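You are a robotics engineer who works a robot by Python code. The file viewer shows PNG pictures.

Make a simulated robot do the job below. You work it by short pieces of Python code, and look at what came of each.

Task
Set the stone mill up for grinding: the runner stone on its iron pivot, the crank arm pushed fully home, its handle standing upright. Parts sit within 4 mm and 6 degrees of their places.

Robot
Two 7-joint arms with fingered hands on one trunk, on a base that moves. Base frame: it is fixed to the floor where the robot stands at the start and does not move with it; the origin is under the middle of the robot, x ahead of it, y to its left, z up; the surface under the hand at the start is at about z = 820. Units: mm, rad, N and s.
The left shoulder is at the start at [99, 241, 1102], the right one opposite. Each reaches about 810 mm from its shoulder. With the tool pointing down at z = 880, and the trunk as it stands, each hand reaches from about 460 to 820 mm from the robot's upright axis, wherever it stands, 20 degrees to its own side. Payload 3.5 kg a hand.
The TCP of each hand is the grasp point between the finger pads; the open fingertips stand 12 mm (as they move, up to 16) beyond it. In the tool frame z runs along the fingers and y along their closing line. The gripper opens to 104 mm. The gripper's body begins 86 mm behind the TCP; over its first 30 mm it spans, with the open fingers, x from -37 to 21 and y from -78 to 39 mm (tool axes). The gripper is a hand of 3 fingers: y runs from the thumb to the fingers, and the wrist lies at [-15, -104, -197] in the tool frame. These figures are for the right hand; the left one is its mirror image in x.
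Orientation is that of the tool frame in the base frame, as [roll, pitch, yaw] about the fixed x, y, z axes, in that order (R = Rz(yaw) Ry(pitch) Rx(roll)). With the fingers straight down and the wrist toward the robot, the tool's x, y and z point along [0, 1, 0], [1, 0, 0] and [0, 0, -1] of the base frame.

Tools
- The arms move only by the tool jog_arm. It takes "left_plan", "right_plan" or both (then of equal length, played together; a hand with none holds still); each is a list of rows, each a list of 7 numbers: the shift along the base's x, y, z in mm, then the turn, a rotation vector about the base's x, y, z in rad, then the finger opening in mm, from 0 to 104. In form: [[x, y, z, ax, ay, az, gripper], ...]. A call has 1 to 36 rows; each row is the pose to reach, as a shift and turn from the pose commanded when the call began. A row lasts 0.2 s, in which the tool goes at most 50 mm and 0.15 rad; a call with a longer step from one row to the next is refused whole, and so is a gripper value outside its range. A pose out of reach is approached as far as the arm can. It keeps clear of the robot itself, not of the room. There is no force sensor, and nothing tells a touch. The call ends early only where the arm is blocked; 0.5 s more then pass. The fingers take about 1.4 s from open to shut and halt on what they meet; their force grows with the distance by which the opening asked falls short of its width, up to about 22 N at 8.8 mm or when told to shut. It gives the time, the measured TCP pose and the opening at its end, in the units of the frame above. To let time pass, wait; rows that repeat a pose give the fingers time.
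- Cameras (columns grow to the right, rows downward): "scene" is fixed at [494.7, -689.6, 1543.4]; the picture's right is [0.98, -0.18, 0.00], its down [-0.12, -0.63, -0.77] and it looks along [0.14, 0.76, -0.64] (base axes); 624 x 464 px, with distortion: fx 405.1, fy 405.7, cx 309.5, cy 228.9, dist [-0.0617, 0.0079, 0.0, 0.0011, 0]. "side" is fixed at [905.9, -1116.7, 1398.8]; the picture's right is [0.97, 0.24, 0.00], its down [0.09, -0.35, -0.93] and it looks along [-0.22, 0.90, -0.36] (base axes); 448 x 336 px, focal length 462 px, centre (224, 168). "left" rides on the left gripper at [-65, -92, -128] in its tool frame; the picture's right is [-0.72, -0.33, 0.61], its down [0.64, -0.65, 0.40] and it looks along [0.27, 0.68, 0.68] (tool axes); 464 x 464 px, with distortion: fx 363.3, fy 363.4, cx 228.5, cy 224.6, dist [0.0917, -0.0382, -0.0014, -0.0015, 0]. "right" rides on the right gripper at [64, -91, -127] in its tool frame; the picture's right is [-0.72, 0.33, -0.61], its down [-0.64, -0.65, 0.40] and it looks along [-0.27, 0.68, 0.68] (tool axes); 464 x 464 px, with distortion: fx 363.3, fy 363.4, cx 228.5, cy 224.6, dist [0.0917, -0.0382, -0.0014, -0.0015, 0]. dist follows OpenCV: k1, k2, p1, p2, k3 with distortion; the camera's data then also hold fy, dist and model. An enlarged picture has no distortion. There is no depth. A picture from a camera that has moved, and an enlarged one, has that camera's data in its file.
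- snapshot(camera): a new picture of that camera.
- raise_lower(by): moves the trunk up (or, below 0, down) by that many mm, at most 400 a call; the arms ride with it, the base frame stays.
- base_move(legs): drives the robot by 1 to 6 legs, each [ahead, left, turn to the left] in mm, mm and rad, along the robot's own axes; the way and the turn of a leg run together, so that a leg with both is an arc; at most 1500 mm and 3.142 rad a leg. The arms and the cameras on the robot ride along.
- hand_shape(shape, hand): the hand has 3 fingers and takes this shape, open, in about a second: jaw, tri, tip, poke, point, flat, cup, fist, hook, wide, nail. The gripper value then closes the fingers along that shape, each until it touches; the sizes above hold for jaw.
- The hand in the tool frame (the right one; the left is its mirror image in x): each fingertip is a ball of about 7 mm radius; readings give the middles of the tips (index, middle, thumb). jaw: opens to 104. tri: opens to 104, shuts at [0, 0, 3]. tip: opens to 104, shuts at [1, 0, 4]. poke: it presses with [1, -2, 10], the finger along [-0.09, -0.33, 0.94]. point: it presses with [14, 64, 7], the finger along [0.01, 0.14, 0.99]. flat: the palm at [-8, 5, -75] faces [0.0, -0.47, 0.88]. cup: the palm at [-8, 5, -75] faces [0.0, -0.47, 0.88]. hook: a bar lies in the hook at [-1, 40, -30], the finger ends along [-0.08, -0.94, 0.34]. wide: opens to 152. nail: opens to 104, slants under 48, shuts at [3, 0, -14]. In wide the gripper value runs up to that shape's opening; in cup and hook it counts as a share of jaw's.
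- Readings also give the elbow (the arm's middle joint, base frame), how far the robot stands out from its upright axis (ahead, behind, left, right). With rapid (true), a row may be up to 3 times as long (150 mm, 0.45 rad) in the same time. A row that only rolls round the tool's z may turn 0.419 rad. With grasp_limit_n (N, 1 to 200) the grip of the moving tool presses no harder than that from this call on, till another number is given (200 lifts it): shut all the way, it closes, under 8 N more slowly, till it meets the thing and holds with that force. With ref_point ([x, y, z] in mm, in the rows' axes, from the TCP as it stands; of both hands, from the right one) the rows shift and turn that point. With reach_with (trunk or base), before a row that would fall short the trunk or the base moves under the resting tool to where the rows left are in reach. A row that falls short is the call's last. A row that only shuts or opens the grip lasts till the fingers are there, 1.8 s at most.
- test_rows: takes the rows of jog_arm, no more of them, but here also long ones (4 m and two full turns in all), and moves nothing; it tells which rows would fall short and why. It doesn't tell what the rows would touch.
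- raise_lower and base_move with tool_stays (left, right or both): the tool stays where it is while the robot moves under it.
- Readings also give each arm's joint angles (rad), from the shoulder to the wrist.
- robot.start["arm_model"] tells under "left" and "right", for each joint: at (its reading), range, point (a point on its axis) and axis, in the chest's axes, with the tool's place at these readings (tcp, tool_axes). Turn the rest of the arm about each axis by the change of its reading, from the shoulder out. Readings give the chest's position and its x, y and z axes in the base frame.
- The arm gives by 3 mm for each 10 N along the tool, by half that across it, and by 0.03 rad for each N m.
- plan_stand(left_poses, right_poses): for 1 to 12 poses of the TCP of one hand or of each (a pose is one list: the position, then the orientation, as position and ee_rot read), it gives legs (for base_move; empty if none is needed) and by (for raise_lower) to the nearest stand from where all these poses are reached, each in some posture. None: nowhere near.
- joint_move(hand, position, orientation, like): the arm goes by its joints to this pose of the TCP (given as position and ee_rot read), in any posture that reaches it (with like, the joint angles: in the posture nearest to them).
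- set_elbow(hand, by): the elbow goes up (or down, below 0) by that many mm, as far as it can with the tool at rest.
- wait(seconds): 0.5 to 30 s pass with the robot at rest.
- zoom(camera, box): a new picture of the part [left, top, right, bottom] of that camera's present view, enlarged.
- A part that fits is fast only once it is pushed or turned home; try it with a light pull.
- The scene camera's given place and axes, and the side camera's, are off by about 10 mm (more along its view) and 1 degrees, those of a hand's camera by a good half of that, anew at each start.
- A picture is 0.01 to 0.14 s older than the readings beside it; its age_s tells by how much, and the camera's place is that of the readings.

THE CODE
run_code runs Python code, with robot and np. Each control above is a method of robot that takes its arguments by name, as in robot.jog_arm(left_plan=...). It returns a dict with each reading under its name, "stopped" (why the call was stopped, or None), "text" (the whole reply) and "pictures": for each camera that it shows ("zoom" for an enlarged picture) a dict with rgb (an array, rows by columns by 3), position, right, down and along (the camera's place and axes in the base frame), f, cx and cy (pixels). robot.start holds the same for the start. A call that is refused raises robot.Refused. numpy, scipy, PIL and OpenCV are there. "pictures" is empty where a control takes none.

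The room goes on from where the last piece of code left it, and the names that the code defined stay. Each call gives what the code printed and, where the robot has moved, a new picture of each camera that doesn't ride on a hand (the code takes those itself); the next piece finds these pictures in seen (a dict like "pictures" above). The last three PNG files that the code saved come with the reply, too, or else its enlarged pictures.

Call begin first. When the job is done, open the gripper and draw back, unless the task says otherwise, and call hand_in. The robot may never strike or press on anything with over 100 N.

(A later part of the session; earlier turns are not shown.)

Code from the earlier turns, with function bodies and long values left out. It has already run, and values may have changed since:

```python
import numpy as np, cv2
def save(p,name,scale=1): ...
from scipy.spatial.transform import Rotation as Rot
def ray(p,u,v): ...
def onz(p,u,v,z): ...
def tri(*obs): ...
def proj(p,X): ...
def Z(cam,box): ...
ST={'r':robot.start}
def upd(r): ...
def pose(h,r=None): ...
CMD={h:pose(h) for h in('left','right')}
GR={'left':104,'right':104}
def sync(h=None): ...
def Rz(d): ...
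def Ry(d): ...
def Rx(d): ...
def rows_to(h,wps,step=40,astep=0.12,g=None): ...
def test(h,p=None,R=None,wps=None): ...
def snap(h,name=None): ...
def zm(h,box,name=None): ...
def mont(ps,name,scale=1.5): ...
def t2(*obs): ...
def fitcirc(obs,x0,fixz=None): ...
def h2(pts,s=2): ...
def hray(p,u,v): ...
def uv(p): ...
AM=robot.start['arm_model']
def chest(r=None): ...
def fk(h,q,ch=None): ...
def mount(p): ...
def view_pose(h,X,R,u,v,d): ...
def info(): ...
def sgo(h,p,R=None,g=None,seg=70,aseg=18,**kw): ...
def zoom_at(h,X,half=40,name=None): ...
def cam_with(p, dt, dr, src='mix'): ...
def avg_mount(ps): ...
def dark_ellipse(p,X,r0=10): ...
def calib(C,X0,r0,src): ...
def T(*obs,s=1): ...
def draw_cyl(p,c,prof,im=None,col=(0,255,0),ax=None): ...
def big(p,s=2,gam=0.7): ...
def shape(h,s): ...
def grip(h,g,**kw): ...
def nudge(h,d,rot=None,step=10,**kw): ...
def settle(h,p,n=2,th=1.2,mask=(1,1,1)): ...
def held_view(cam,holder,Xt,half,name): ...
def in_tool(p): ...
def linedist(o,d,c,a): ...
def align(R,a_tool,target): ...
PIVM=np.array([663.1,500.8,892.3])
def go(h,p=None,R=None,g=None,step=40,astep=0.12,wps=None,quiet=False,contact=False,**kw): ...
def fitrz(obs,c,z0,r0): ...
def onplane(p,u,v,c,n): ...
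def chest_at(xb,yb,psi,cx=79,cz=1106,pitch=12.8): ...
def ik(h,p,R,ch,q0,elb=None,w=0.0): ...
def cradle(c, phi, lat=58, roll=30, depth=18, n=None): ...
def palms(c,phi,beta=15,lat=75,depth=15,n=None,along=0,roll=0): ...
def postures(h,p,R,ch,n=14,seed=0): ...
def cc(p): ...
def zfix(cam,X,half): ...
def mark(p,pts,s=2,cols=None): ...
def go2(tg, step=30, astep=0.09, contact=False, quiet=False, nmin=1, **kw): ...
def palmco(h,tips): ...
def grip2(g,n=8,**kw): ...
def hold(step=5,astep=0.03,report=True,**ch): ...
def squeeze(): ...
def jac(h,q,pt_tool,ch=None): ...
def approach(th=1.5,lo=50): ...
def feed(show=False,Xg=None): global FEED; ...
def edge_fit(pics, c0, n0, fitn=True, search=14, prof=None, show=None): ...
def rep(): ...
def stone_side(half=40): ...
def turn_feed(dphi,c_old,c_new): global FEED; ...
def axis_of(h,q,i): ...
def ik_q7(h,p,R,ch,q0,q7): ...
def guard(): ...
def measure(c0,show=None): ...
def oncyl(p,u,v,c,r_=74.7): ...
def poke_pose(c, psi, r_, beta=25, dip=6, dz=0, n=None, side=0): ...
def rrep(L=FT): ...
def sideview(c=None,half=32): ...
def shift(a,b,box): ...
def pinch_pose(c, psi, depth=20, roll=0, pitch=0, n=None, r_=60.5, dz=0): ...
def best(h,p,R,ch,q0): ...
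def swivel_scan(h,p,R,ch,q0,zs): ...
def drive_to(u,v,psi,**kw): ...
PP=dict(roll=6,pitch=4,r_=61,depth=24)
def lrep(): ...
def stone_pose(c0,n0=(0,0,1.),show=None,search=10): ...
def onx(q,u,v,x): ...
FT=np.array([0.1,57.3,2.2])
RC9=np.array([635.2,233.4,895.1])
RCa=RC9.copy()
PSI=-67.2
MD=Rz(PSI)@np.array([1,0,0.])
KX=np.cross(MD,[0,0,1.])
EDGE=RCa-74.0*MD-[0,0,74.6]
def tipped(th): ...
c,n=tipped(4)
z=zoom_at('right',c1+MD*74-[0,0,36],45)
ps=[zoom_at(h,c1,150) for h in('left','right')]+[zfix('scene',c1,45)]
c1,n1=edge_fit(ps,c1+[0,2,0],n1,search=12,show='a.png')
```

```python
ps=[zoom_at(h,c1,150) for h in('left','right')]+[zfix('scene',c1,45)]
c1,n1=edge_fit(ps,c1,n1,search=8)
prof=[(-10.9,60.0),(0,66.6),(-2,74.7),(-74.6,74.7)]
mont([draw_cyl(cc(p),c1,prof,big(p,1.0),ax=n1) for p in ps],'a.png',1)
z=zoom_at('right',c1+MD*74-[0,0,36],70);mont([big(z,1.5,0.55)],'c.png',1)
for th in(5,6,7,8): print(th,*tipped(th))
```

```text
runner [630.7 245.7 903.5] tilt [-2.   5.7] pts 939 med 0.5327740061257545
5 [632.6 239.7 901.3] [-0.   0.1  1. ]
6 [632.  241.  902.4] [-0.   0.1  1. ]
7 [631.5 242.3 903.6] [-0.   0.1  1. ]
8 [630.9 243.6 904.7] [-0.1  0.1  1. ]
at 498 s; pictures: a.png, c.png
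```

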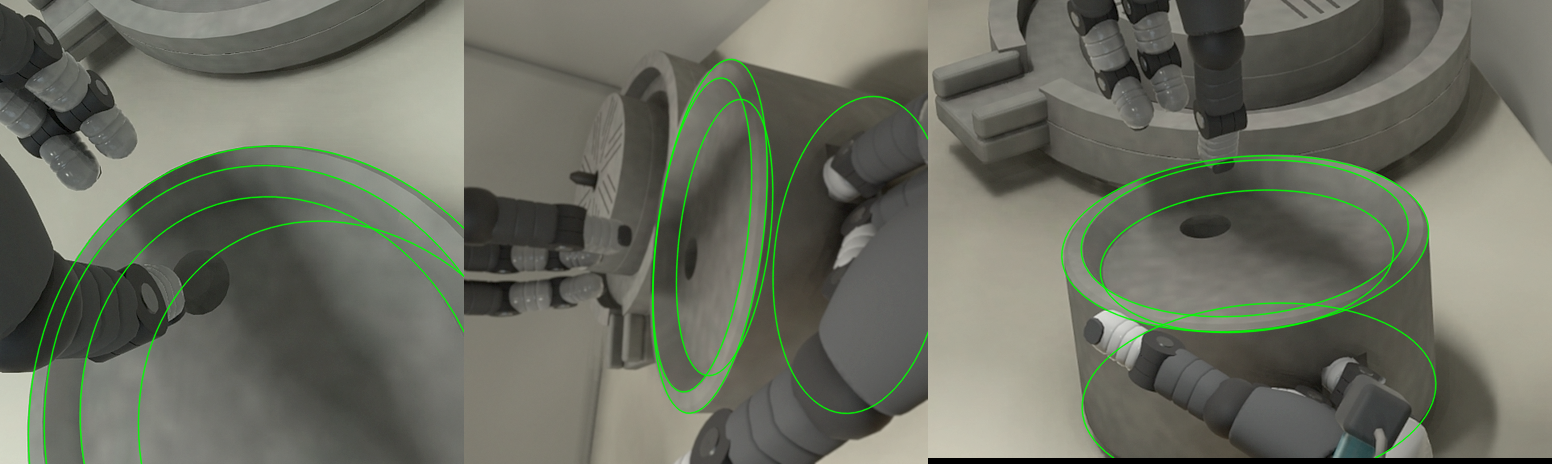

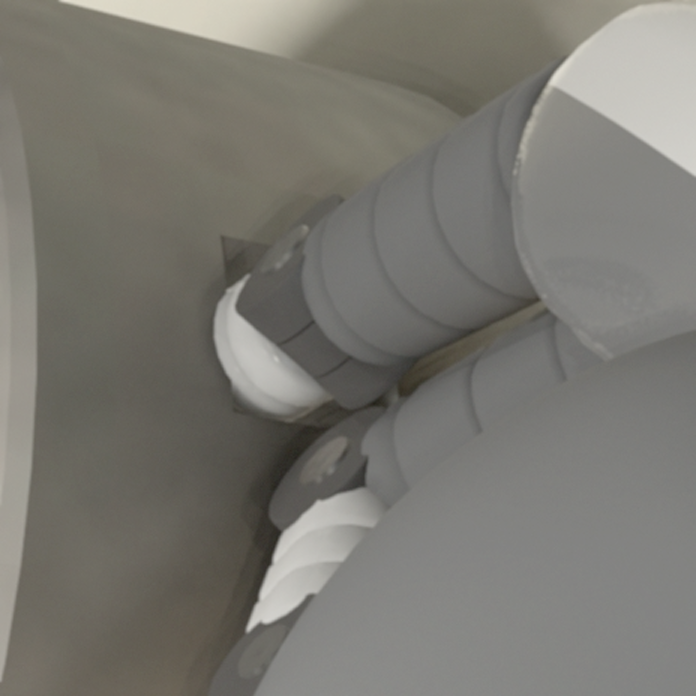

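```python
def SF(psi,n): return align(Rz(psi),np.array([0,0,1.]),n)
def tipin(c,n,psi=None):
    psi=PSI if psi is None else psi
    t,R=pose('right');F=SF(psi,n);print('right tip in stone',F.T@(t+R@np.array(ST['r']['right_fingertips'][0])-c),'tcp',F.T@(t-c))
def feedpt(c,n,psi): return c+SF(psi,n)@np.array([-35.9,0,-11])
tipin(c1,n1)
X=feedpt(c1,n1,PSI);print(X)
zs=[zoom_at('left',X,45),zoom_at('right',X,45),zfix('scene',X,14)]
mont([draw_cyl(cc(p),X,[(0,10.9)],big(p,1.0),ax=n1) for p in zs],'a.png',1)
```

```text
right tip in stone [ 43.   -3.8 -28.7] tcp [ 59.1 -49.4  -4.7]
[617.2 277.5 888.8]
at 501 s; pictures: a.png
```

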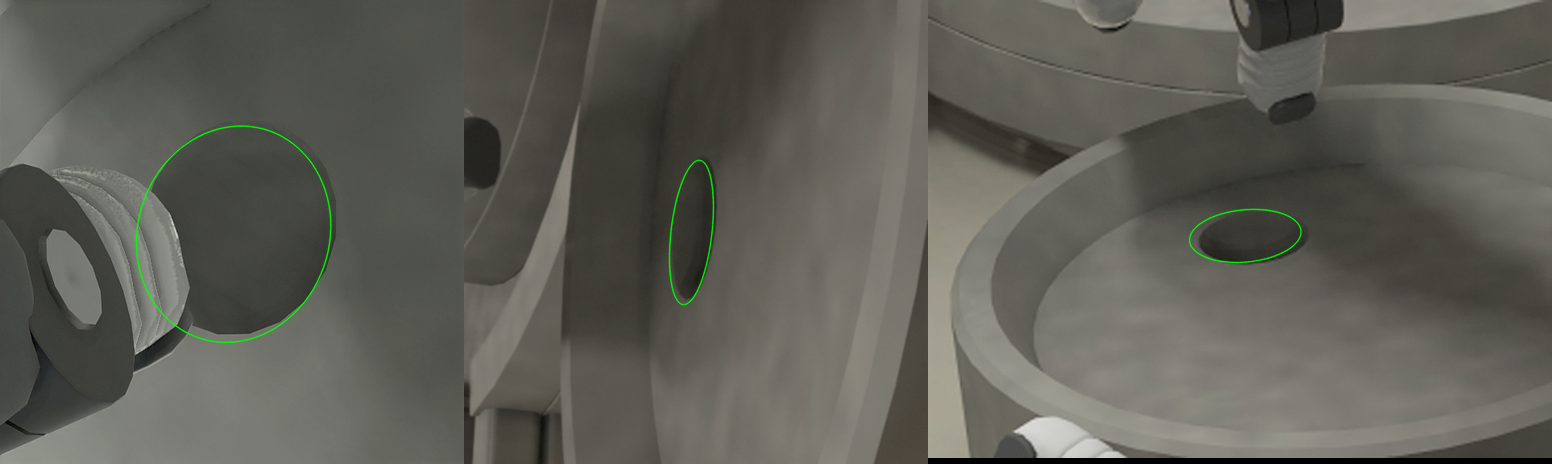

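```python
PS1=-68.6
print(feedpt(c1,n1,PS1))
q=np.array(ST['r']['left_joint angles'])
for kw in (PP,dict(PP,pitch=0),dict(PP,pitch=-2),dict(PP,pitch=8)):
  for dz in (25,0):
    p,R=pinch_pose(c1,PS1,n=n1,dz=dz,**kw)
    qq,e,pts=ik_q7('left',p,R,chest(),q,q[6])
    print(kw,dz,p,round(e,1),qq.round(2),pts[3].round())
p,R=pinch_pose(c1,PS1,n=n1,dz=25,**PP);p2,R2=pinch_pose(c1,PS1,n=n1,dz=0,**PP)
print(test('left',wps=[(p,R,None),(p2,R2,None)]))
```

```text
[618.1 277.8 888.8]
{'roll': 6, 'pitch': 4, 'r_': 61, 'depth': 24} 25 [608.1 302.6 901. ] 0.0 [ 1.6  0.1 -1.4  1.1  1.1 -2.   2.7] [ 382.  401. 1103.]
{'roll': 6, 'pitch': 4, 'r_': 61, 'depth': 24} 0 [608.9 300.1 876.2] 0.0 [ 1.6  0.1 -1.4  1.   1.1 -2.   2.7] [ 381.  396. 1089.]
{'roll': 6, 'pitch': 0, 'r_': 61, 'depth': 24} 25 [608.1 302.4 901.1] 0.0 [ 1.7  0.  -1.5  1.   1.2 -2.   2.7] [ 386.  384. 1115.]
{'roll': 6, 'pitch': 0, 'r_': 61, 'depth': 24} 0 [609.  299.9 876.2] 0.0 [ 1.6  0.  -1.6  0.9  1.1 -2.   2.7] [ 385.  379. 1102.]
{'roll': 6, 'pitch': -2, 'r_': 61, 'depth': 24} 25 [608.2 302.3 901.1] 0.0 [ 1.7 -0.  -1.6  0.9  1.2 -2.   2.7] [ 388.  375. 1124.]
{'roll': 6, 'pitch': -2, 'r_': 61, 'depth': 24} 0 [609.  299.8 876.2] 0.0 [ 1.6 -0.  -1.6  0.9  1.2 -1.9  2.7] [ 387.  369. 1111.]
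{'roll': 6, 'pitch': 8, 'r_': 61, 'depth': 24} 25 [608.  302.8 901. ] 0.0 [ 1.6  0.1 -1.3  1.1  1.  -2.   2.7] [ 377.  415. 1091.]
{'roll': 6, 'pitch': 8, 'r_': 61, 'depth': 24} 0 [608.8 300.3 876.1] 0.0 [ 1.5  0.1 -1.4  1.1  1.  -2.   2.7] [ 376.  411. 1079.]
every row is in reach
left fingertips at the last pose, as now bent (base frame): [[610.0, 326.0, 870.0], [594.0, 320.0, 868.0], [619.0, 276.0, 879.0]]
at 503 s; pictures: scene, side
```

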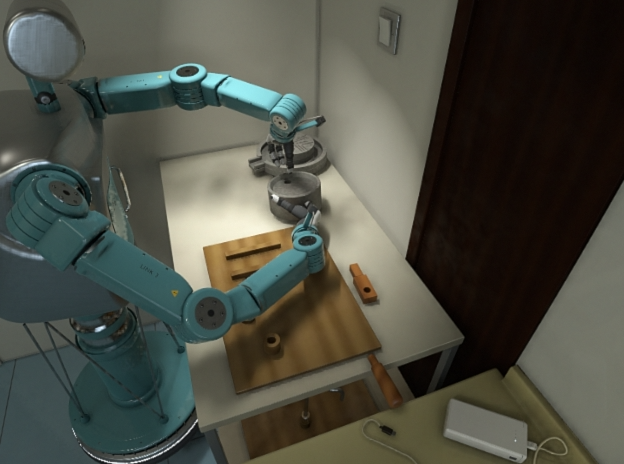

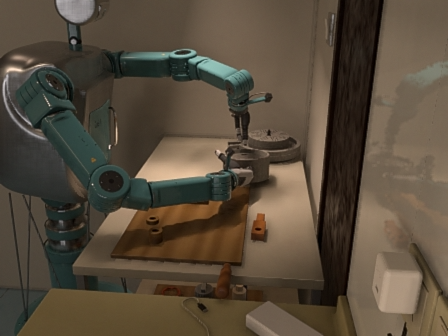

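```python
ZU=np.array([0,0,1.])
F1=SF(PS1,n1)
RELR=(F1.T@(pose('right')[0]-c1),F1.T@pose('right')[1])
p,R=pinch_pose(c1,PS1,n=n1,dz=0,**PP);RELL=(F1.T@(p-c1),F1.T@R)
def hands(c,F,rl=None,rr=None):
    rl=rl or RELL;rr=rr or RELR
    return {'left':(c+F@rl[0],F@rl[1]),'right':(c+F@rr[0],F@rr[1])}
def simpath(path,dzs):
    q={h:np.array(ST['r'][h+'_joint angles']) for h in('left','right')}
    for (c,F),dz in zip(path,dzs):
        H=hands(c,F);ch=(chest()[0]+[0,0,dz],chest()[1]);s=''
        for h in q:
            q[h],e,pts=ik(h,*H[h],ch,q[h])
            s+=' | %s e%.1f q%s el uv%s z%.0f wr z%.0f'%(h[0],e,np.array2string(q[h],precision=2),uv(pts[3]).round(),pts[3][2],pts[6][2])
        print(c.round(),s)
END=PIVM+[0,0,74.5]
for pe in(-70,-78):
  for dzt in(0,60):
    print(pe,dzt)
    path=[(c1,F1),(c1+[0,0,15],F1),(np.array([640,290,950.]),SF(-70,(n1+ZU)/2)),(np.array([648,350,995.]),SF(-72,ZU)),(END+[0,0,28],SF(pe,ZU)),(END,SF(pe,ZU))]
    simpath(path,[0,0,dzt*.6,dzt,dzt,dzt])
```

```text
-70 0
[631. 246. 903.]  | l e0.0 q[ 1.71  0.06 -1.71  1.03  1.34 -1.82  2.74] el uv[442. 331.] z1125 wr z1037 | r e0.0 q[ 0.9   0.51 -0.85  1.26  2.2  -0.82  0.61] el uv[ 353. -271.] z948 wr z904
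[631. 246. 918.]  | l e0.0 q[ 1.74  0.07 -1.7   1.05  1.35 -1.85  2.74] el uv[443. 333.] z1133 wr z1052 | r e0.0 q[ 0.92  0.53 -0.86  1.31  2.19 -0.81  0.66] el uv[ 355. -277.] z953 wr z919
[640. 290. 950.]  | l e0.0 q[ 1.8   0.13 -1.72  1.02  1.34 -1.88  2.61] el uv[442. 351.] z1154 wr z1084 | r e0.0 q[ 0.97  0.43 -0.89  1.28  2.17 -0.73  0.73] el uv[ 373. -250.] z956 wr z939
[648. 350. 995.]  | l e0.0 q[ 1.9   0.21 -1.74  0.99  1.31 -1.91  2.42] el uv[437. 375.] z1181 wr z1129 | r e0.0 q[ 1.07  0.31 -0.95  1.25  2.13 -0.6   0.85] el uv[ 396. -212.] z969 wr z972
[663. 501. 995.]  | l e0.0 q[ 1.89  0.34 -1.8   0.7   1.24 -1.74  2.06] el uv[429. 414.] z1175 wr z1129 | r e9.5 q[ 1.39 -0.33 -0.99  0.2   2.48 -0.78  0.34] el uv[416. -21.] z1058 wr z975
[663. 501. 967.]  | l e0.0 q[ 1.84  0.34 -1.81  0.71  1.23 -1.7   2.1 ] el uv[430. 416.] z1161 wr z1101 | r e16.6 q[ 1.34 -0.33 -0.99  0.2   2.5  -0.77  0.28] el uv[412. -22.] z1045 wr z950
-70 60
[631. 246. 903.]  | l e0.0 q[ 1.71  0.06 -1.71  1.03  1.34 -1.82  2.74] el uv[442. 331.] z1125 wr z1037 | r e0.0 q[ 0.9   0.51 -0.85  1.26  2.2  -0.82  0.61] el uv[ 353. -271.] z948 wr z904
[631. 246. 918.]  | l e0.0 q[ 1.74  0.07 -1.7   1.05  1.35 -1.85  2.74] el uv[443. 333.] z1133 wr z1052 | r e0.0 q[ 0.92  0.53 -0.86  1.31  2.19 -0.81  0.66] el uv[ 355. -277.] z953 wr z919
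[640. 290. 950.]  | l e0.0 q[ 1.74  0.12 -1.74  1.01  1.31 -1.83  2.63] el uv[442. 348.] z1171 wr z1084 | r e0.0 q[ 0.93  0.38 -0.86  1.18  2.2  -0.77  0.6 ] el uv[ 367. -235.] z979 wr z939
[648. 350. 995.]  | l e0.0 q[ 1.8   0.21 -1.78  0.99  1.28 -1.82  2.47] el uv[440. 374.] z1210 wr z1129 | r e0.0 q[ 0.97  0.23 -0.88  1.08  2.18 -0.68  0.61] el uv[ 382. -189.] z1005 wr z972
[663. 501. 995.]  | l e0.0 q[ 1.79  0.34 -1.82  0.7   1.23 -1.65  2.12] el uv[431. 414.] z1205 wr z1129 | r e25.9 q[ 1.29 -0.32 -1.06  0.2   2.6  -0.76  0.21] el uv[407. -24.] z1091 wr z983
[663. 501. 967.]  | l e0.0 q[ 1.74  0.33 -1.83  0.68  1.22 -1.6   2.14] el uv[432. 410.] z1190 wr z1101 | r e35.1 q[ 1.25 -0.31 -1.06  0.2   2.62 -0.75  0.16] el uv[403. -25.] z1080 wr z961
-78 0
[631. 246. 903.]  | l e0.0 q[ 1.71  0.06 -1.71  1.03  1.34 -1.82  2.74] el uv[442. 331.] z1125 wr z1037 | r e0.0 q[ 0.9   0.51 -0.85  1.26  2.2  -0.82  0.61] el uv[ 353. -271.] z948 wr z904
[631. 246. 918.]  | l e0.0 q[ 1.74  0.07 -1.7   1.05  1.35 -1.85  2.74] el uv[443. 333.] z1133 wr z1052 | r e0.0 q[ 0.92  0.53 -0.86  1.31  2.19 -0.81  0.66] el uv[ 355. -277.] z953 wr z919
[640. 290. 950.]  | l e0.0 q[ 1.8   0.13 -1.72  1.02  1.34 -1.88  2.61] el uv[442. 351.] z1154 wr z1084 | r e0.0 q[ 0.97  0.43 -0.89  1.28  2.17 -0.73  0.73] el uv[ 373. -250.] z956 wr z939
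[648. 350. 995.]  | l e0.0 q[ 1.9   0.21 -1.74  0.99  1.31 -1.91  2.42] el uv[437. 375.] z1181 wr z1129 | r e0.0 q[ 1.07  0.31 -0.95  1.25  2.13 -0.6   0.85] el uv[ 396. -212.] z969 wr z972
[663. 501. 995.]  | l e0.0 q[ 1.89  0.37 -1.81  0.76  1.22 -1.67  1.97] el uv[426. 424.] z1177 wr z1129 | r e0.0 q[ 1.2  -0.2  -0.93  0.68  2.11 -0.46  0.67] el uv[410. -60.] z1005 wr z972
[663. 501. 967.]  | l e0.0 q[ 1.85  0.38 -1.82  0.77  1.22 -1.63  2.  ] el uv[427. 426.] z1163 wr z1101 | r e0.0 q[ 1.18 -0.26 -0.83  0.53  2.16 -0.53  0.47] el uv[402. -43.] z1003 wr z944
-78 60
[631. 246. 903.]  | l e0.0 q[ 1.71  0.06 -1.71  1.03  1.34 -1.82  2.74] el uv[442. 331.] z1125 wr z1037 | r e0.0 q[ 0.9   0.51 -0.85  1.26  2.2  -0.82  0.61] el uv[ 353. -271.] z948 wr z904
[631. 246. 918.]  | l e0.0 q[ 1.74  0.07 -1.7   1.05  1.35 -1.85  2.74] el uv[443. 333.] z1133 wr z1052 | r e0.0 q[ 0.92  0.53 -0.86  1.31  2.19 -0.81  0.66] el uv[ 355. -277.] z953 wr z919
[640. 290. 950.]  | l e0.0 q[ 1.74  0.12 -1.74  1.01  1.31 -1.83  2.63] el uv[442. 348.] z1171 wr z1084 | r e0.0 q[ 0.93  0.38 -0.86  1.18  2.2  -0.77  0.6 ] el uv[ 367. -235.] z979 wr z939
[648. 350. 995.]  | l e0.0 q[ 1.8   0.21 -1.78  0.99  1.28 -1.82  2.47] el uv[440. 374.] z1210 wr z1129 | r e0.0 q[ 0.97  0.23 -0.88  1.08  2.18 -0.68  0.61] el uv[ 382. -189.] z1005 wr z972
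[663. 501. 995.]  | l e0.0 q[ 1.8   0.37 -1.83  0.76  1.21 -1.58  2.03] el uv[428. 425.] z1207 wr z1129 | r e2.9 q[ 1.25 -0.36 -0.98  0.2   2.61 -0.64  0.12] el uv[399. -14.] z1085 wr z973
[663. 501. 967.]  | l e0.0 q[ 1.74  0.36 -1.84  0.74  1.2  -1.54  2.04] el uv[429. 421.] z1193 wr z1101 | r e12.7 q[ 1.21 -0.35 -0.99  0.2   2.64 -0.63  0.06] el uv[394. -15.] z1074 wr z951
at 503 s; pictures: none, as the robot has not moved
```

```python
def rows2(path):
    rows={}
    for h in('left','right'):
        rows[h+'_plan']=[[float(v) for v in list(hands(c,F)[h][0]-CMD[h][0])+list(Rot.from_matrix(hands(c,F)[h][1]@CMD[h][1].T).as_rotvec())]+[float(GR[h])] for c,F in path]
    return rows
for pe in(-78,-84):
    path=[(c1,F1),(c1+[0,0,15],F1),(np.array([640,290,950.]),SF(-71,(n1+ZU)/2)),(np.array([648,350,995.]),SF(-75,ZU)),(END+[0,0,28],SF(pe,ZU)),(END,SF(pe,ZU)),(END+[8,8,-3],SF(pe,ZU))]
    print(pe,robot.test_rows(**rows2(path))['text'])
simpath(path,[0]*7)
```

```text
-78 right hand would fall short: row 7 (row 7: the arm is stretched; short by 4.0 mm and 0.0 rad; the last pose is in reach with the trunk moved by -200.0 mm; with reach_with the robot looks for a place from which the rows are in reach)
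left fingertips at the last pose, as now bent (base frame): [[663.0, 595.0, 939.0], [646.0, 591.0, 937.0], [664.0, 543.0, 943.0]]
right fingertips at the last pose, as now bent (base frame): [[678.0, 466.0, 935.0], [644.0, 396.0, 942.0], [590.0, 418.0, 988.0]]
-84 every row is in reach
left fingertips at the last pose, as now bent (base frame): [[672.0, 595.0, 939.0], [655.0, 593.0, 937.0], [668.0, 544.0, 943.0]]
right fingertips at the last pose, as now bent (base frame): [[673.0, 465.0, 935.0], [632.0, 399.0, 942.0], [581.0, 427.0, 988.0]]
[631. 246. 903.]  | l e0.0 q[ 1.71  0.06 -1.71  1.03  1.34 -1.82  2.74] el uv[442. 331.] z1125 wr z1037 | r e0.0 q[ 0.9   0.51 -0.85  1.26  2.2  -0.82  0.61] el uv[ 353. -271.] z948 wr z904
[631. 246. 918.]  | l e0.0 q[ 1.74  0.07 -1.7   1.05  1.35 -1.85  2.74] el uv[443. 333.] z1133 wr z1052 | r e0.0 q[ 0.92  0.53 -0.86  1.31  2.19 -0.81  0.66] el uv[ 355. -277.] z953 wr z919
[640. 290. 950.]  | l e0.0 q[ 1.81  0.13 -1.72  1.03  1.33 -1.88  2.6 ] el uv[442. 352.] z1154 wr z1084 | r e0.0 q[ 0.97  0.44 -0.89  1.31  2.16 -0.69  0.75] el uv[ 370. -253.] z955 wr z939
[648. 350. 995.]  | l e0.0 q[ 1.9   0.22 -1.75  1.01  1.3  -1.89  2.38] el uv[436. 378.] z1182 wr z1129 | r e0.0 q[ 1.06  0.34 -0.99  1.34  2.08 -0.49  0.92] el uv[ 392. -222.] z968 wr z972
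[663. 501. 995.]  | l e0.0 q[ 1.9   0.4  -1.81  0.79  1.21 -1.62  1.89] el uv[423. 431.] z1178 wr z1129 | r e0.0 q[ 1.19 -0.12 -1.12  0.89  1.99 -0.2   0.96] el uv[411. -81.] z996 wr z972
[663. 501. 967.]  | l e0.0 q[ 1.85  0.4  -1.82  0.8   1.2  -1.58  1.92] el uv[424. 432.] z1164 wr z1101 | r e0.0 q[ 1.11 -0.18 -0.97  0.79  2.03 -0.28  0.72] el uv[396. -64.] z980 wr z944
[671. 509. 964.]  | l e0.0 q[ 1.83  0.36 -1.82  0.68  1.2  -1.54  1.86] el uv[429. 419.] z1159 wr z1098 | r e0.0 q[ 1.12 -0.27 -0.85  0.63  2.07 -0.36  0.56] el uv[394. -41.] z990 wr z941
at 505 s; pictures: scene, side
```

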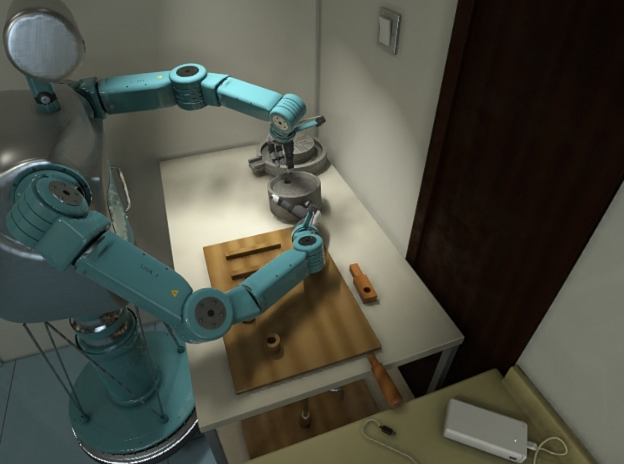

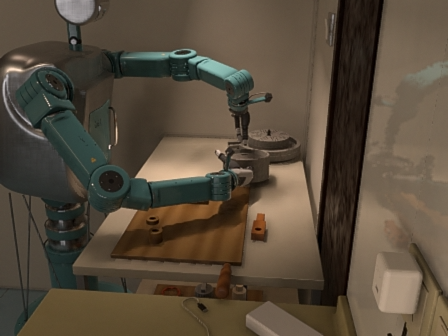

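```python
def lrep2(c,n,psi):
    t,R=pose('left');Fm=SF(psi+180,n);r=ST['r'];tips=[Fm.T@(t+R@np.array(f)-c) for f in r['left_fingertips']]
    print('  L tips(rel)',np.array(tips).ravel(),'give',Fm.T@(t-CMD['left'][0]),'ang',Fm.T@np.degrees(Rot.from_matrix(R@CMD['left'][1].T).as_rotvec()),'gap',r['left_finger_gap'],'q67',r['left_joint angles'][5:])
p,R=pinch_pose(c1,PS1,n=n1,dz=45,**PP);go('left',p,R,34,step=12,astep=0.05);guard()
p,R=pinch_pose(c1,PS1,n=n1,dz=24,**PP);go('left',p,R,34,step=8);guard()
upd(robot.wait(seconds=0.6));lrep2(c1,n1,PS1);rrep(FT)
X=feedpt(c1,n1,PS1)
zs=[zoom_at('left',X,70),zoom_at('right',X,55),zfix('scene',X,18)]
mont([draw_cyl(cc(p),X,[(0,10.9)],big(p,1.0),ax=n1) for p in zs],'a.png',1)
```

```text
left at [610.1 305.5 920.1] err [ 2.7  0.9 -0.8] ang [ 0.1  0.2 -0.1] gap 34.3
left at [609.7 302.5 901.7] err [ 1.6 -0.   1.7] ang [ 0.1  0.2 -0. ] gap 34.4
  L tips(rel) [ 84.  -10.7   0.6  84.1   5.9  -1.5  35.6  -1.9   4.1] give [-0.6 -1.6  1.8] ang [ 0.2 -0.2 -0.1] gap 34.4 q67 [-1.868, 2.737]
  tip(rel) [ 34.8   0.2 -17.7] give [ 0.2  0.2 -5.2] ang [-1.5 -0.3  0.2] [[-0.1, 53.8, 4.8], [-9.4, -3.9, -47.7], [-0.2, -58.9, 2.1]] elb 948
at 512 s; pictures: scene, side, a.png
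```

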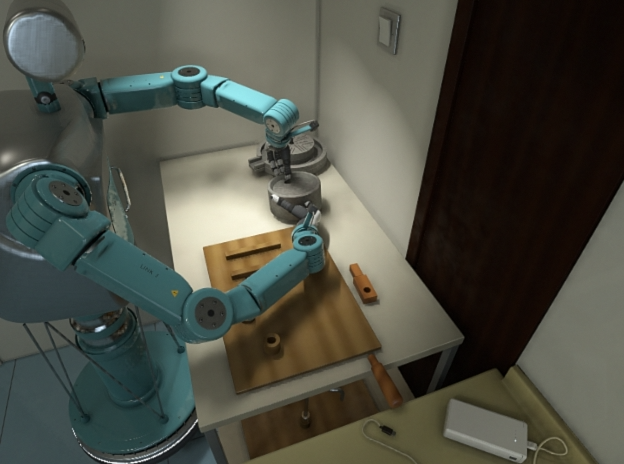

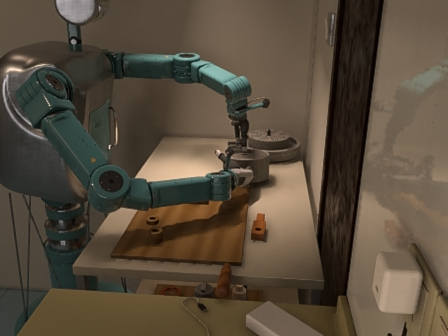

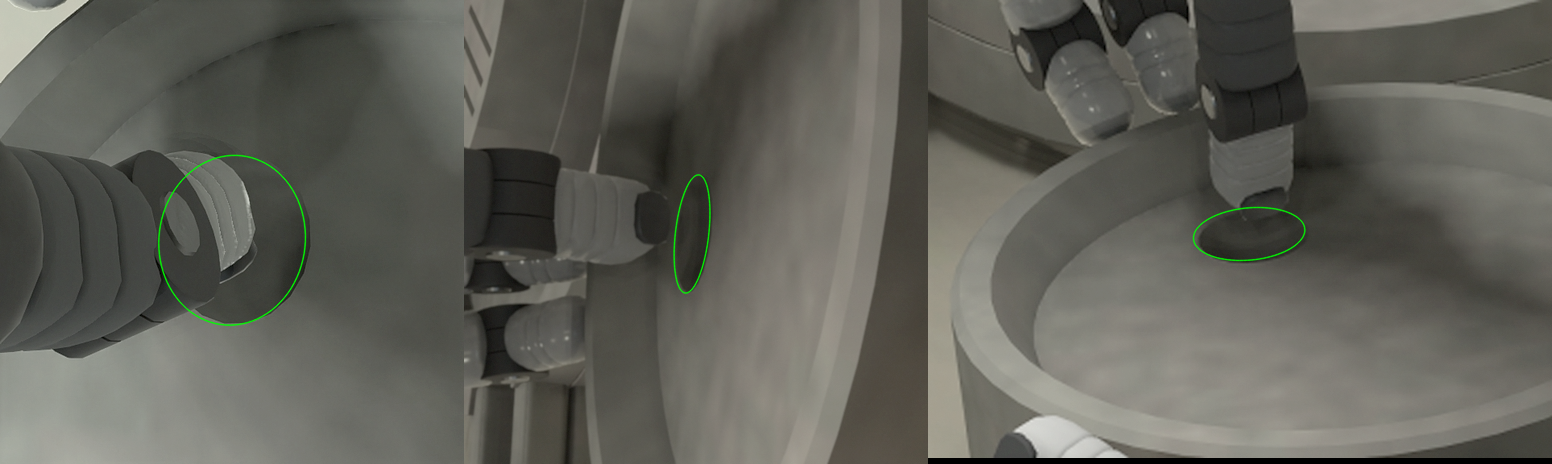

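```python
FmL=SF(PS1+180,n1);offL=FmL@np.array([0.3,1.4,0])
for dz in (14,6,0,-2):
    p,R=pinch_pose(c1,PS1,n=n1,dz=dz,**PP);go('left',p+offL,R,step=4,contact=True,quiet=True);guard();lrep2(c1,n1,PS1)
grip('left',0);upd(robot.wait(seconds=2));lrep2(c1,n1,PS1);rrep(FT)
X=feedpt(c1,n1,PS1)
zs=[zoom_at('left',X,70),zoom_at('right',X,55),zfix('scene',X,18)]
mont([draw_cyl(cc(p),X,[(0,10.9)],big(p,1.0),ax=n1) for p in zs],'a.png',1)
```

```text
L tips(rel) [ 86.1  -8.   -9.   86.2   8.7 -11.1  37.7   0.9  -5.5] give [ 1.2 -0.3  2.2] ang [ 0.2 -0.2 -0.1] gap 34.4 q67 [-1.857, 2.747]
  L tips(rel) [ 85.3  -8.4 -17.8  85.3   8.3 -20.   36.8   0.4 -14.4] give [ 0.3 -0.7  1.3] ang [ 0.2 -0.2 -0. ] gap 34.4 q67 [-1.845, 2.751]
  L tips(rel) [ 85.8  -8.5 -24.9  85.9   8.2 -27.   37.4   0.4 -21.4] give [ 0.9 -0.8  0.3] ang [ 0.2 -0.2 -0.1] gap 34.4 q67 [-1.836, 2.749]
  L tips(rel) [ 86.3  -8.9 -25.4  86.4   7.8 -27.5  37.9   0.  -21.8] give [ 1.4 -1.2  1.8] ang [ 0.2 -0.  -0.1] gap 34.1 q67 [-1.834, 2.751]
grip 0 20.6 [[-9.3, 18.3, 3.7], [7.8, 17.7, 4.4], [0.1, -18.3, 3.5]] [608.  301.2 875.6]
  L tips(rel) [ 78.5  -9.6 -25.4  80.1   7.9 -27.9  44.2   0.6 -23.8] give [ 1.2 -1.   1.5] ang [-0.1 -0.2  0. ] gap 21.2 q67 [-1.834, 2.751]
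  tip(rel) [ 34.8   0.  -17.5] give [ 0.2  0.  -5. ] ang [-1.5 -0.3  0.1] [[0.1, 53.5, 4.0], [-9.2, -3.7, -47.1], [-0.2, -58.9, 2.1]] elb 948
at 522 s; pictures: scene, side, a.png
```

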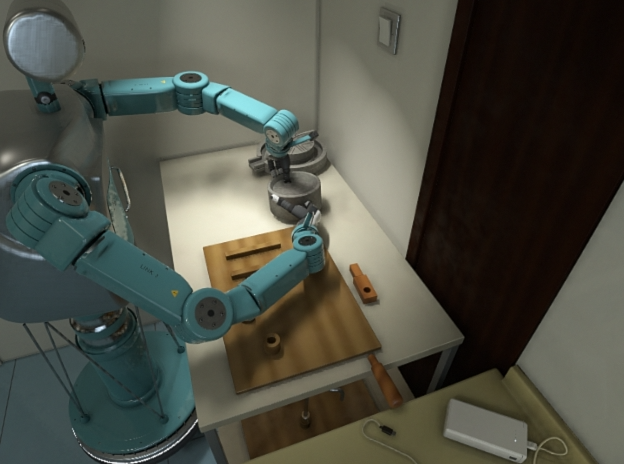

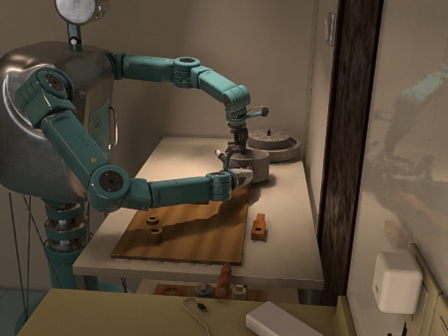

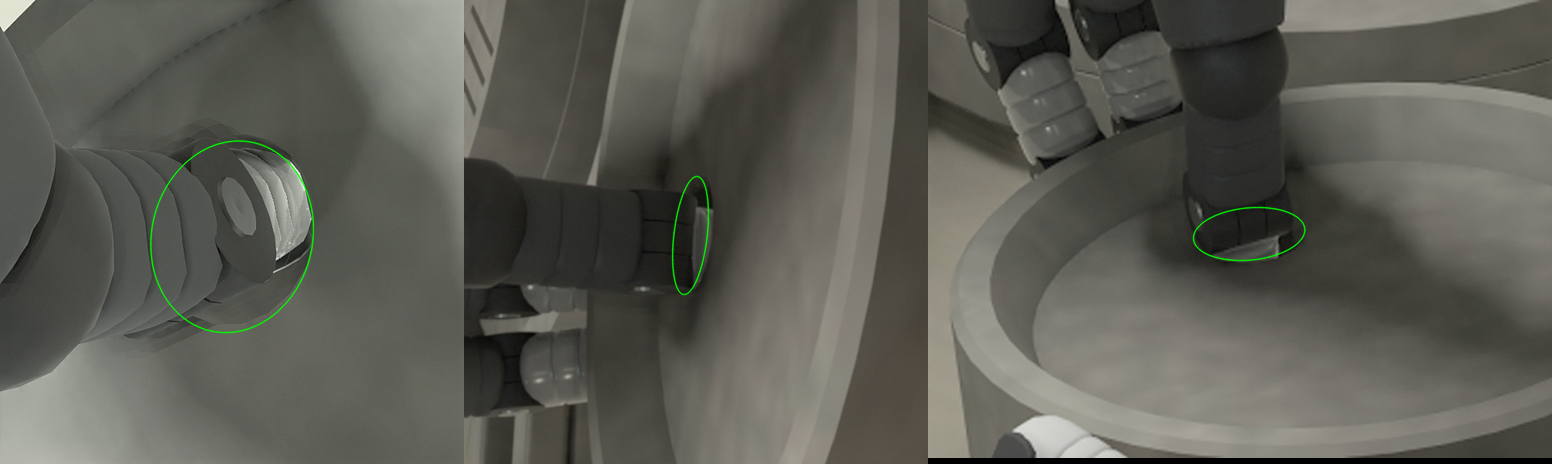

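```python
def pics2(c): return [zoom_at(h,c,150) for h in('left','right')]
def meas(ps,c,n,psi,tag='',search=8):
    c_,n_=edge_fit(ps,c,n,search=search);F=SF(psi,n_)
    tl,Rl=ps[0]['tcp'];tr,Rr=ps[1]['tcp']
    print('   ',tag,'L tcp in stone',F.T@(tl-c_),'R tcp in stone',F.T@(tr-c_),'lowest z',round(c_[2]-74.6*n_[2]-74*np.hypot(*n_[:2]),1))
    return c_,n_
def up2(dl,dr,base,step=3):
    return go2({'left':(base['left'][0]+[0,0,dl],base['left'][1]),'right':(base['right'][0]+[0,0,dr],base['right'][1])},step=step,contact=True,quiet=True)
B0={h:CMD[h] for h in CMD}
L=[(ST['r']['time'],pics2(c1))]
up2(12,5,B0,3);guard();lrep2(c1,n1,PS1);rrep(FT)
L.append((ST['r']['time'],pics2(c1)))
for i in range(2):
    upd(robot.wait(seconds=2));lrep2(c1,n1,PS1);rrep(FT)
    L.append((ST['r']['time'],pics2(c1)))
sv=sideview(half=40)
up2(2,0,B0,3);guard();lrep2(c1,n1,PS1);rrep(FT)
L.append((ST['r']['time'],pics2(c1)))
for i,(t,ps) in enumerate(L): meas(ps,c1+[0,0,5 if 0<i<4 else 0],n1,PS1,str(t))
mont([sv],'c.png',1.5)
mont([L[0][1][0],L[1][1][0],L[3][1][0]],'a.png',1)
mont([L[0][1][1],L[1][1][1],L[3][1][1]],'b.png',1)
```

```text
L tips(rel) [ 79.7  -8.6 -13.4  79.3   8.5 -15.9  43.5   1.1 -12. ] give [ 1.7 -0.5  1.4] ang [ 0.1 -0.4  0.1] gap 20.4 q67 [-1.854, 2.751]
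  tip(rel) [ 35.    2.2 -13.4] give [ 0.4  2.2 -6. ] ang [-1.3 -0.3  0.2] [[0.5, 53.5, 3.8], [-7.8, -3.9, -47.8], [-0.2, -58.9, 2.1]] elb 950
  L tips(rel) [ 78.7  -8.3 -14.5  78.3   8.7 -17.   42.5   1.3 -12.9] give [ 0.7 -0.3  0.4] ang [ 0.1 -0.1  0.2] gap 20.5 q67 [-1.848, 2.752]
  tip(rel) [ 35.4   2.3 -13.5] give [ 0.8  2.3 -6. ] ang [-1.5  0.1 -0.1] [[0.2, 52.6, 3.9], [-8.4, -4.3, -46.7], [-0.2, -58.9, 2.1]] elb 948
  L tips(rel) [ 78.7  -8.4 -14.5  78.4  10.2 -17.2  42.5   1.3 -12.9] give [ 0.7 -0.3  0.4] ang [0.1 0.  0.1] gap 20.3 q67 [-1.848, 2.752]
  tip(rel) [ 35.5   2.2 -14. ] give [ 0.8  2.2 -6.5] ang [-1.5  0.1 -0.1] [[1.2, 53.3, 3.8], [-7.8, -4.2, -47.2], [-0.2, -58.9, 2.1]] elb 948
  L tips(rel) [ 80.   -8.4 -24.   80.8   9.2 -25.6  44.1  -0.2 -21.7] give [ 1.3 -1.8  1.5] ang [0.2 0.1 0.1] gap 20.3 q67 [-1.833, 2.752]
  tip(rel) [ 35.3   0.6 -18. ] give [ 0.7  0.6 -5.6] ang [-1.5 -0.2  0.1] [[-0.8, 54.6, 3.1], [-9.2, -4.6, -46.4], [-0.2, -58.9, 2.1]] elb 945
runner [631.1 246.1 903. ] tilt [-2.   5.4] pts 458 med 0.6370936577290571
    521.4 L tcp in stone [-62.4  -1.3 -21.3] R tcp in stone [ 60.5 -48.5  -3.7] lowest z 821.3
runner [633.1 245.5 911.1] tilt [0.4 4.1] pts 468 med 0.8672299088383955
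    526.1 L tcp in stone [-63.   -2.7 -19.7] R tcp in stone [ 59.3 -47.9  -7.1] lowest z 831.3
runner [632.5 245.1 909.7] tilt [0.1 4.4] pts 477 med 0.642138174766423
    528.8 L tcp in stone [-62.2  -2.4 -19. ] R tcp in stone [ 59.4 -47.1  -5.9] lowest z 829.7
runner [632.8 244.8 909.5] tilt [0.4 4.2] pts 467 med 0.7168638929578135
    531.4 L tcp in stone [-62.4  -2.5 -19. ] R tcp in stone [ 59.2 -47.4  -6.2] lowest z 829.6
runner [632.1 246.5 901.9] tilt [-0.2  5.1] pts 468 med 0.7267742489007218
    533.3 L tcp in stone [-61.8  -1.1 -19.3] R tcp in stone [ 61.1 -49.   -3.6] lowest z 821.0
at 534 s; pictures: scene, side, c.png, a.png, b.png
```

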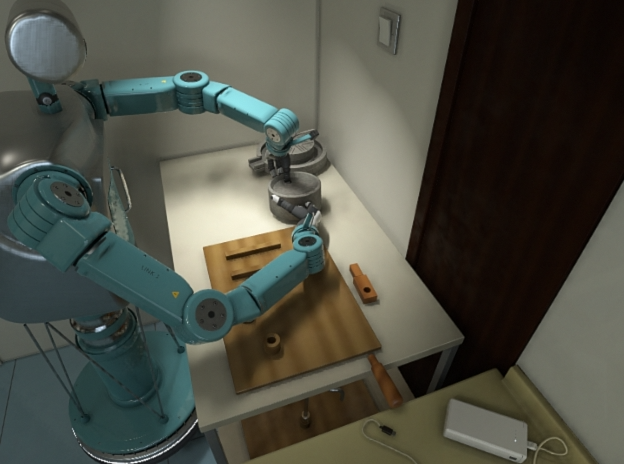

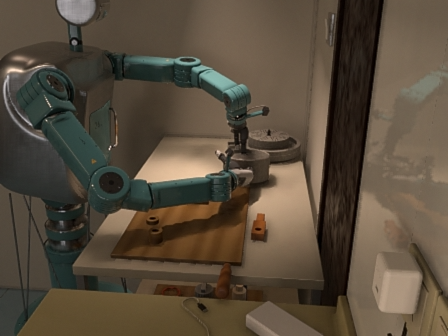

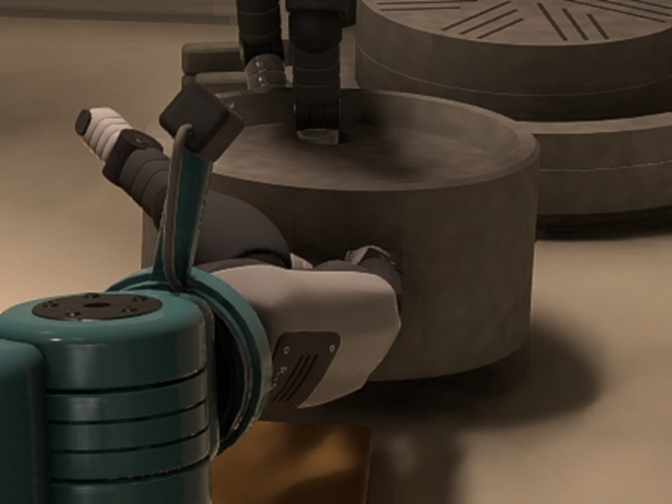

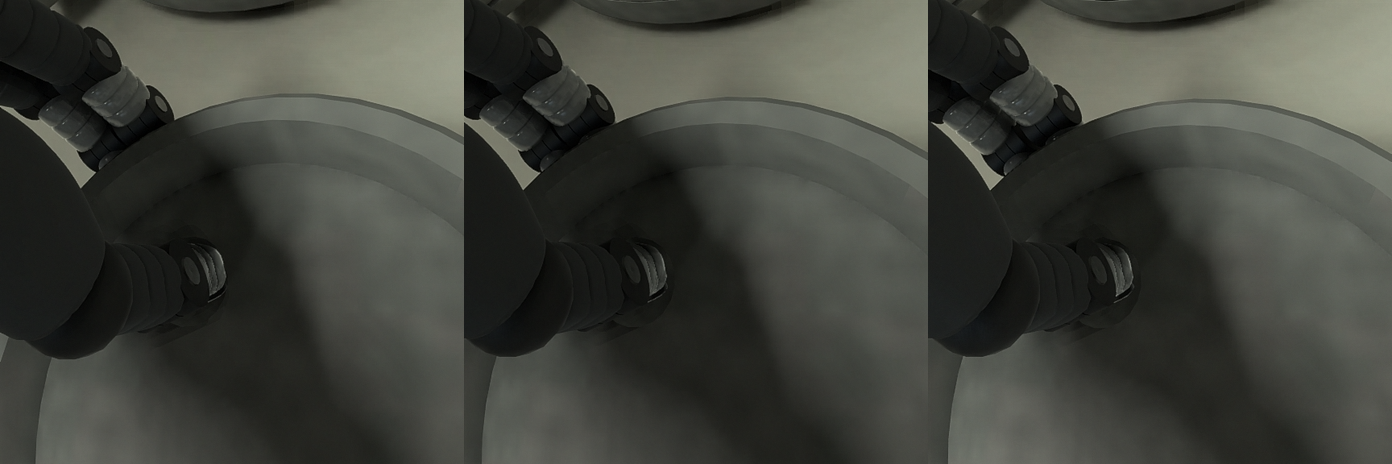

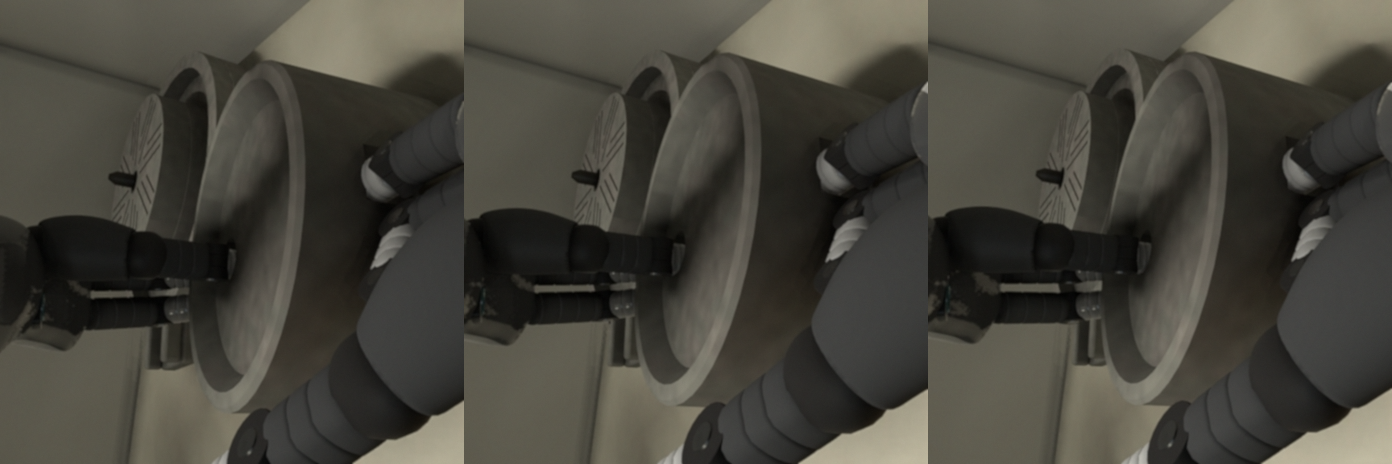

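```python
grip('left',33);upd(robot.wait(seconds=0.5))
go('left',B0['left'][0],B0['left'][1],step=2,contact=True,quiet=True);lrep2(c1,n1,PS1)
grip('left',0);upd(robot.wait(seconds=2));lrep2(c1,n1,PS1);rrep(FT)
ps=pics2(c1);c2,n2=meas(ps,c1,n1,PS1,'rest')
B0={h:CMD[h] for h in CMD}
up2(11,6,B0,2.5);guard();upd(robot.wait(seconds=1.5));lrep2(c1,n1,PS1);rrep(FT)
ps=pics2(c1);c2,n2=meas(ps,c2+[0,0,7],n2,PS1,'hang')
F2=SF(PS1,n2)
RELL=(F2.T@(CMD['left'][0]-c2),F2.T@CMD['left'][1]);RELR=(F2.T@(CMD['right'][0]-c2),F2.T@CMD['right'][1])
VIRT=[c2.copy(),F2.copy()]
def carry(c,F,step=8,astep=1.0):
    c0,F0=VIRT;rv=Rot.from_matrix(F@F0.T).as_rotvec()
    n=int(np.ceil(1.5*max(np.linalg.norm(c-c0)/step,np.degrees(np.linalg.norm(rv))/astep)));n=max(n,2);assert n<=36,n
    tg=[]
    for i in range(1,n+1):
        s=i/n;s=s*s*(3-2*s);tg.append(hands(c0+(c-c0)*s,Rot.from_rotvec(rv*s).as_matrix()@F0))
    r=go2(tg,step=50,astep=0.15,contact=True,quiet=True);VIRT[:]=[np.array(c,float),F]
    for h in('left','right'):
        t,R=pose(h);print('  ',h,'give',t-CMD[h][0],'ang',np.degrees(Rot.from_matrix(R@CMD[h][1].T).as_rotvec()),'elb',uv(r[h+'_elbow']).round(),round(r[h+'_elbow'][2]),'q',r[h+'_joint angles'])
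    print('   gap',r['left_finger_gap'],'idx',r['right_fingertips'][0]);guard();return r
mont(ps,'a.png',1)
```

```text
grip 33 32.3 [[-8.5, 24.8, 3.5], [8.7, 23.4, 4.4], [-0.5, -24.0, 2.2]] [608.6 301.4 877.4]
  L tips(rel) [ 83.5  -7.9 -26.4  84.5   9.5 -28.5  37.5   0.8 -21.8] give [ 0.  -0.3  1.6] ang [0.1 0.2 0.2] gap 32.0 q67 [-1.829, 2.754]
grip 0 21.5 [[-8.5, 18.2, 3.9], [9.1, 17.4, 4.2], [0.7, -19.6, 3.5]] [608.9 300.1 874.7]
  L tips(rel) [ 78.9  -8.3 -26.8  78.6   8.8 -28.7  41.7   0.7 -24.5] give [ 0.  -1.5  0.7] ang [-0.   0.1  0.1] gap 21.0 q67 [-1.829, 2.752]
  tip(rel) [ 34.2   0.5 -18. ] give [-0.4  0.5 -5.6] ang [-1.5 -0.2  0.2] [[0.7, 53.3, 2.9], [-9.3, -4.3, -47.8], [-0.2, -58.9, 2.1]] elb 945
runner [630.8 245.7 902.1] tilt [-2.   5.1] pts 434 med 0.5576435982024184
    rest L tcp in stone [-61.1  -0.4 -21.6] R tcp in stone [ 59.9 -47.5  -3. ] lowest z 820.8
  L tips(rel) [ 77.7  -9.1 -19.9  77.9   8.  -21.9  41.4   0.5 -16. ] give [-1.2 -1.7 -3. ] ang [0.2 0.1 0.1] gap 20.1 q67 [-1.845, 2.752]
  tip(rel) [ 35.7   1.3 -12.1] give [ 1.1  1.3 -5.6] ang [-1.7 -0.1 -0.1] [[0.1, 54.4, 2.5], [-9.1, -4.0, -46.7], [-0.2, -58.9, 2.1]] elb 949
runner [633.1 244.9 908.3] tilt [-0.3  5.6] pts 457 med 0.7981140703878907
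    hang L tcp in stone [-61.   -1.3 -20.5] R tcp in stone [ 59.5 -48.5  -4.3] lowest z 826.8
at 547 s; pictures: scene, side, a.png
```

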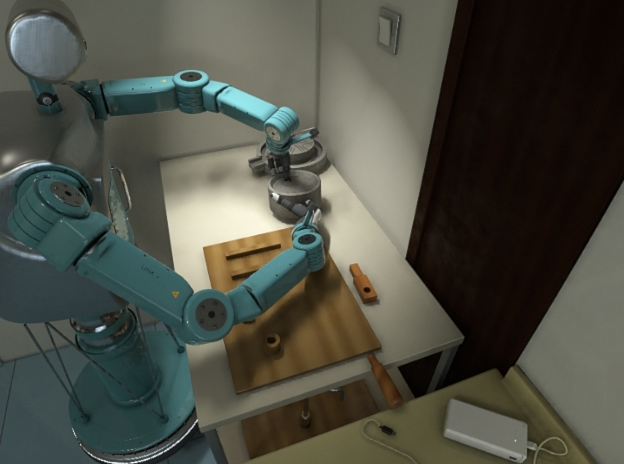

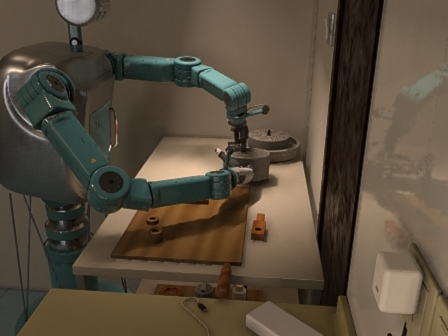

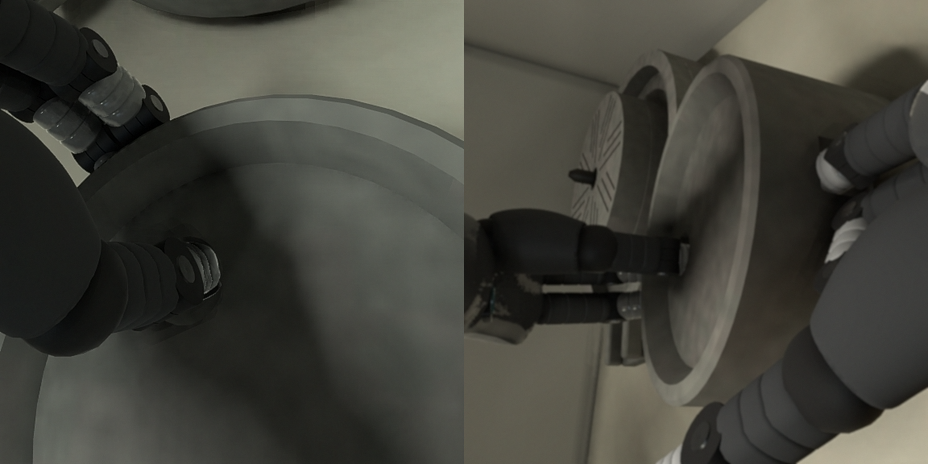

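```python
ca=np.array([637,285,c2[2]+4]);carry(ca,SF(-72,n2),step=7)
upd(robot.wait(seconds=0.6))
ps=pics2(ca);c3,n3=meas(ps,ca,n2,-72,'low')
mont(ps,'a.png',1)
```

```text
left give [-0.7  0.6  0.3] ang [-0.2  0.3  0.1] elb [441. 366.] 1136 q [1.735, 0.173, -1.707, 1.105, 1.309, -1.805, 2.648]
   right give [ 2.7  0.9 -5. ] ang [-0.4  1.3  0.2] elb [ 359. -257.] 949 q [0.918, 0.459, -0.916, 1.318, 2.145, -0.656, 0.695]
   gap 19.5 idx [0.2, 53.5, 2.5]
runner [635.8 285.  914.2] tilt [-0.2  4.3] pts 446 med 0.7580549502129003
    low L tcp in stone [-62.1  -2.6 -20.4] R tcp in stone [ 58.9 -46.7  -5.4] lowest z 834.2
at 554 s; pictures: scene, side, a.png
```

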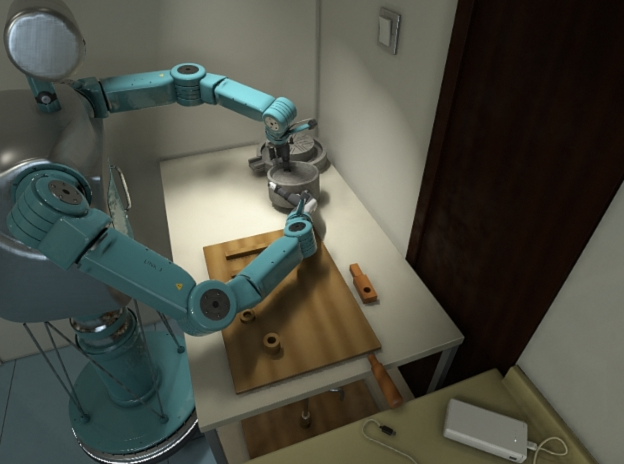

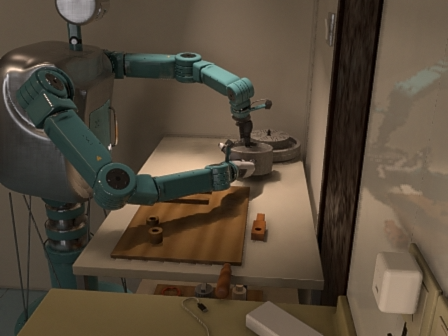

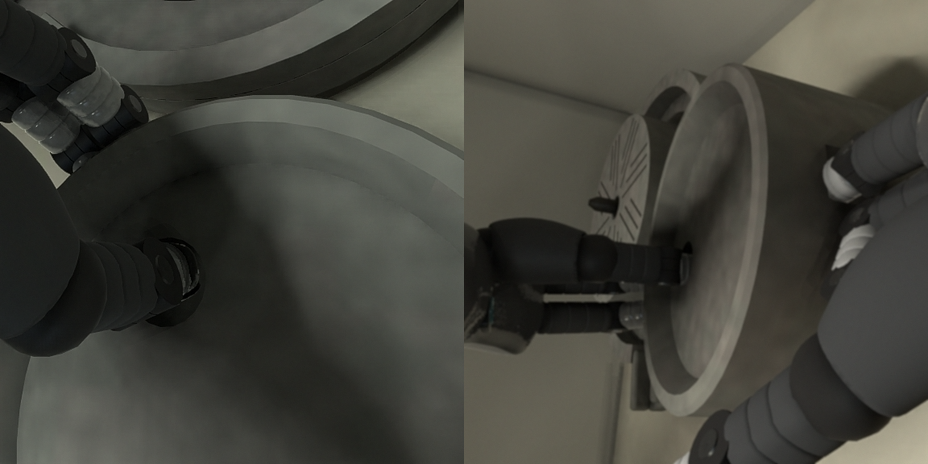

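```python
def nv(tx,ty):
    v=np.array([np.radians(tx),np.radians(ty),1]);return v/np.linalg.norm(v)
cb=np.array([641,300,997.]);carry(cb,SF(-74,nv(0,1.5)),step=7)
upd(robot.wait(seconds=0.6))
ps=pics2(cb);c3,n3=meas(ps,cb,ZU,-74,'high')
mont(ps,'a.png',1)
```

```text
left give [1.1 0.5 0.6] ang [-0.4  0.1  0.1] elb [438. 363.] 1194 q [1.915, 0.168, -1.742, 1.082, 1.386, -1.902, 2.536]
   right give [ 2.1 -0.7 -4.9] ang [-0.7  1.3  0.2] elb [ 375. -268.] 976 q [1.021, 0.503, -0.965, 1.475, 2.107, -0.525, 0.916]
   gap 19.9 idx [0.6, 52.2, 4.4]
runner [639.3 300.5 998.7] tilt [0.3 0.1] pts 340 med 0.4638912774702184
    high L tcp in stone [-60.9  -0.3 -20.4] R tcp in stone [ 61.1 -47.1  -5.3] lowest z 923.6
at 561 s; pictures: scene, side, a.png
```

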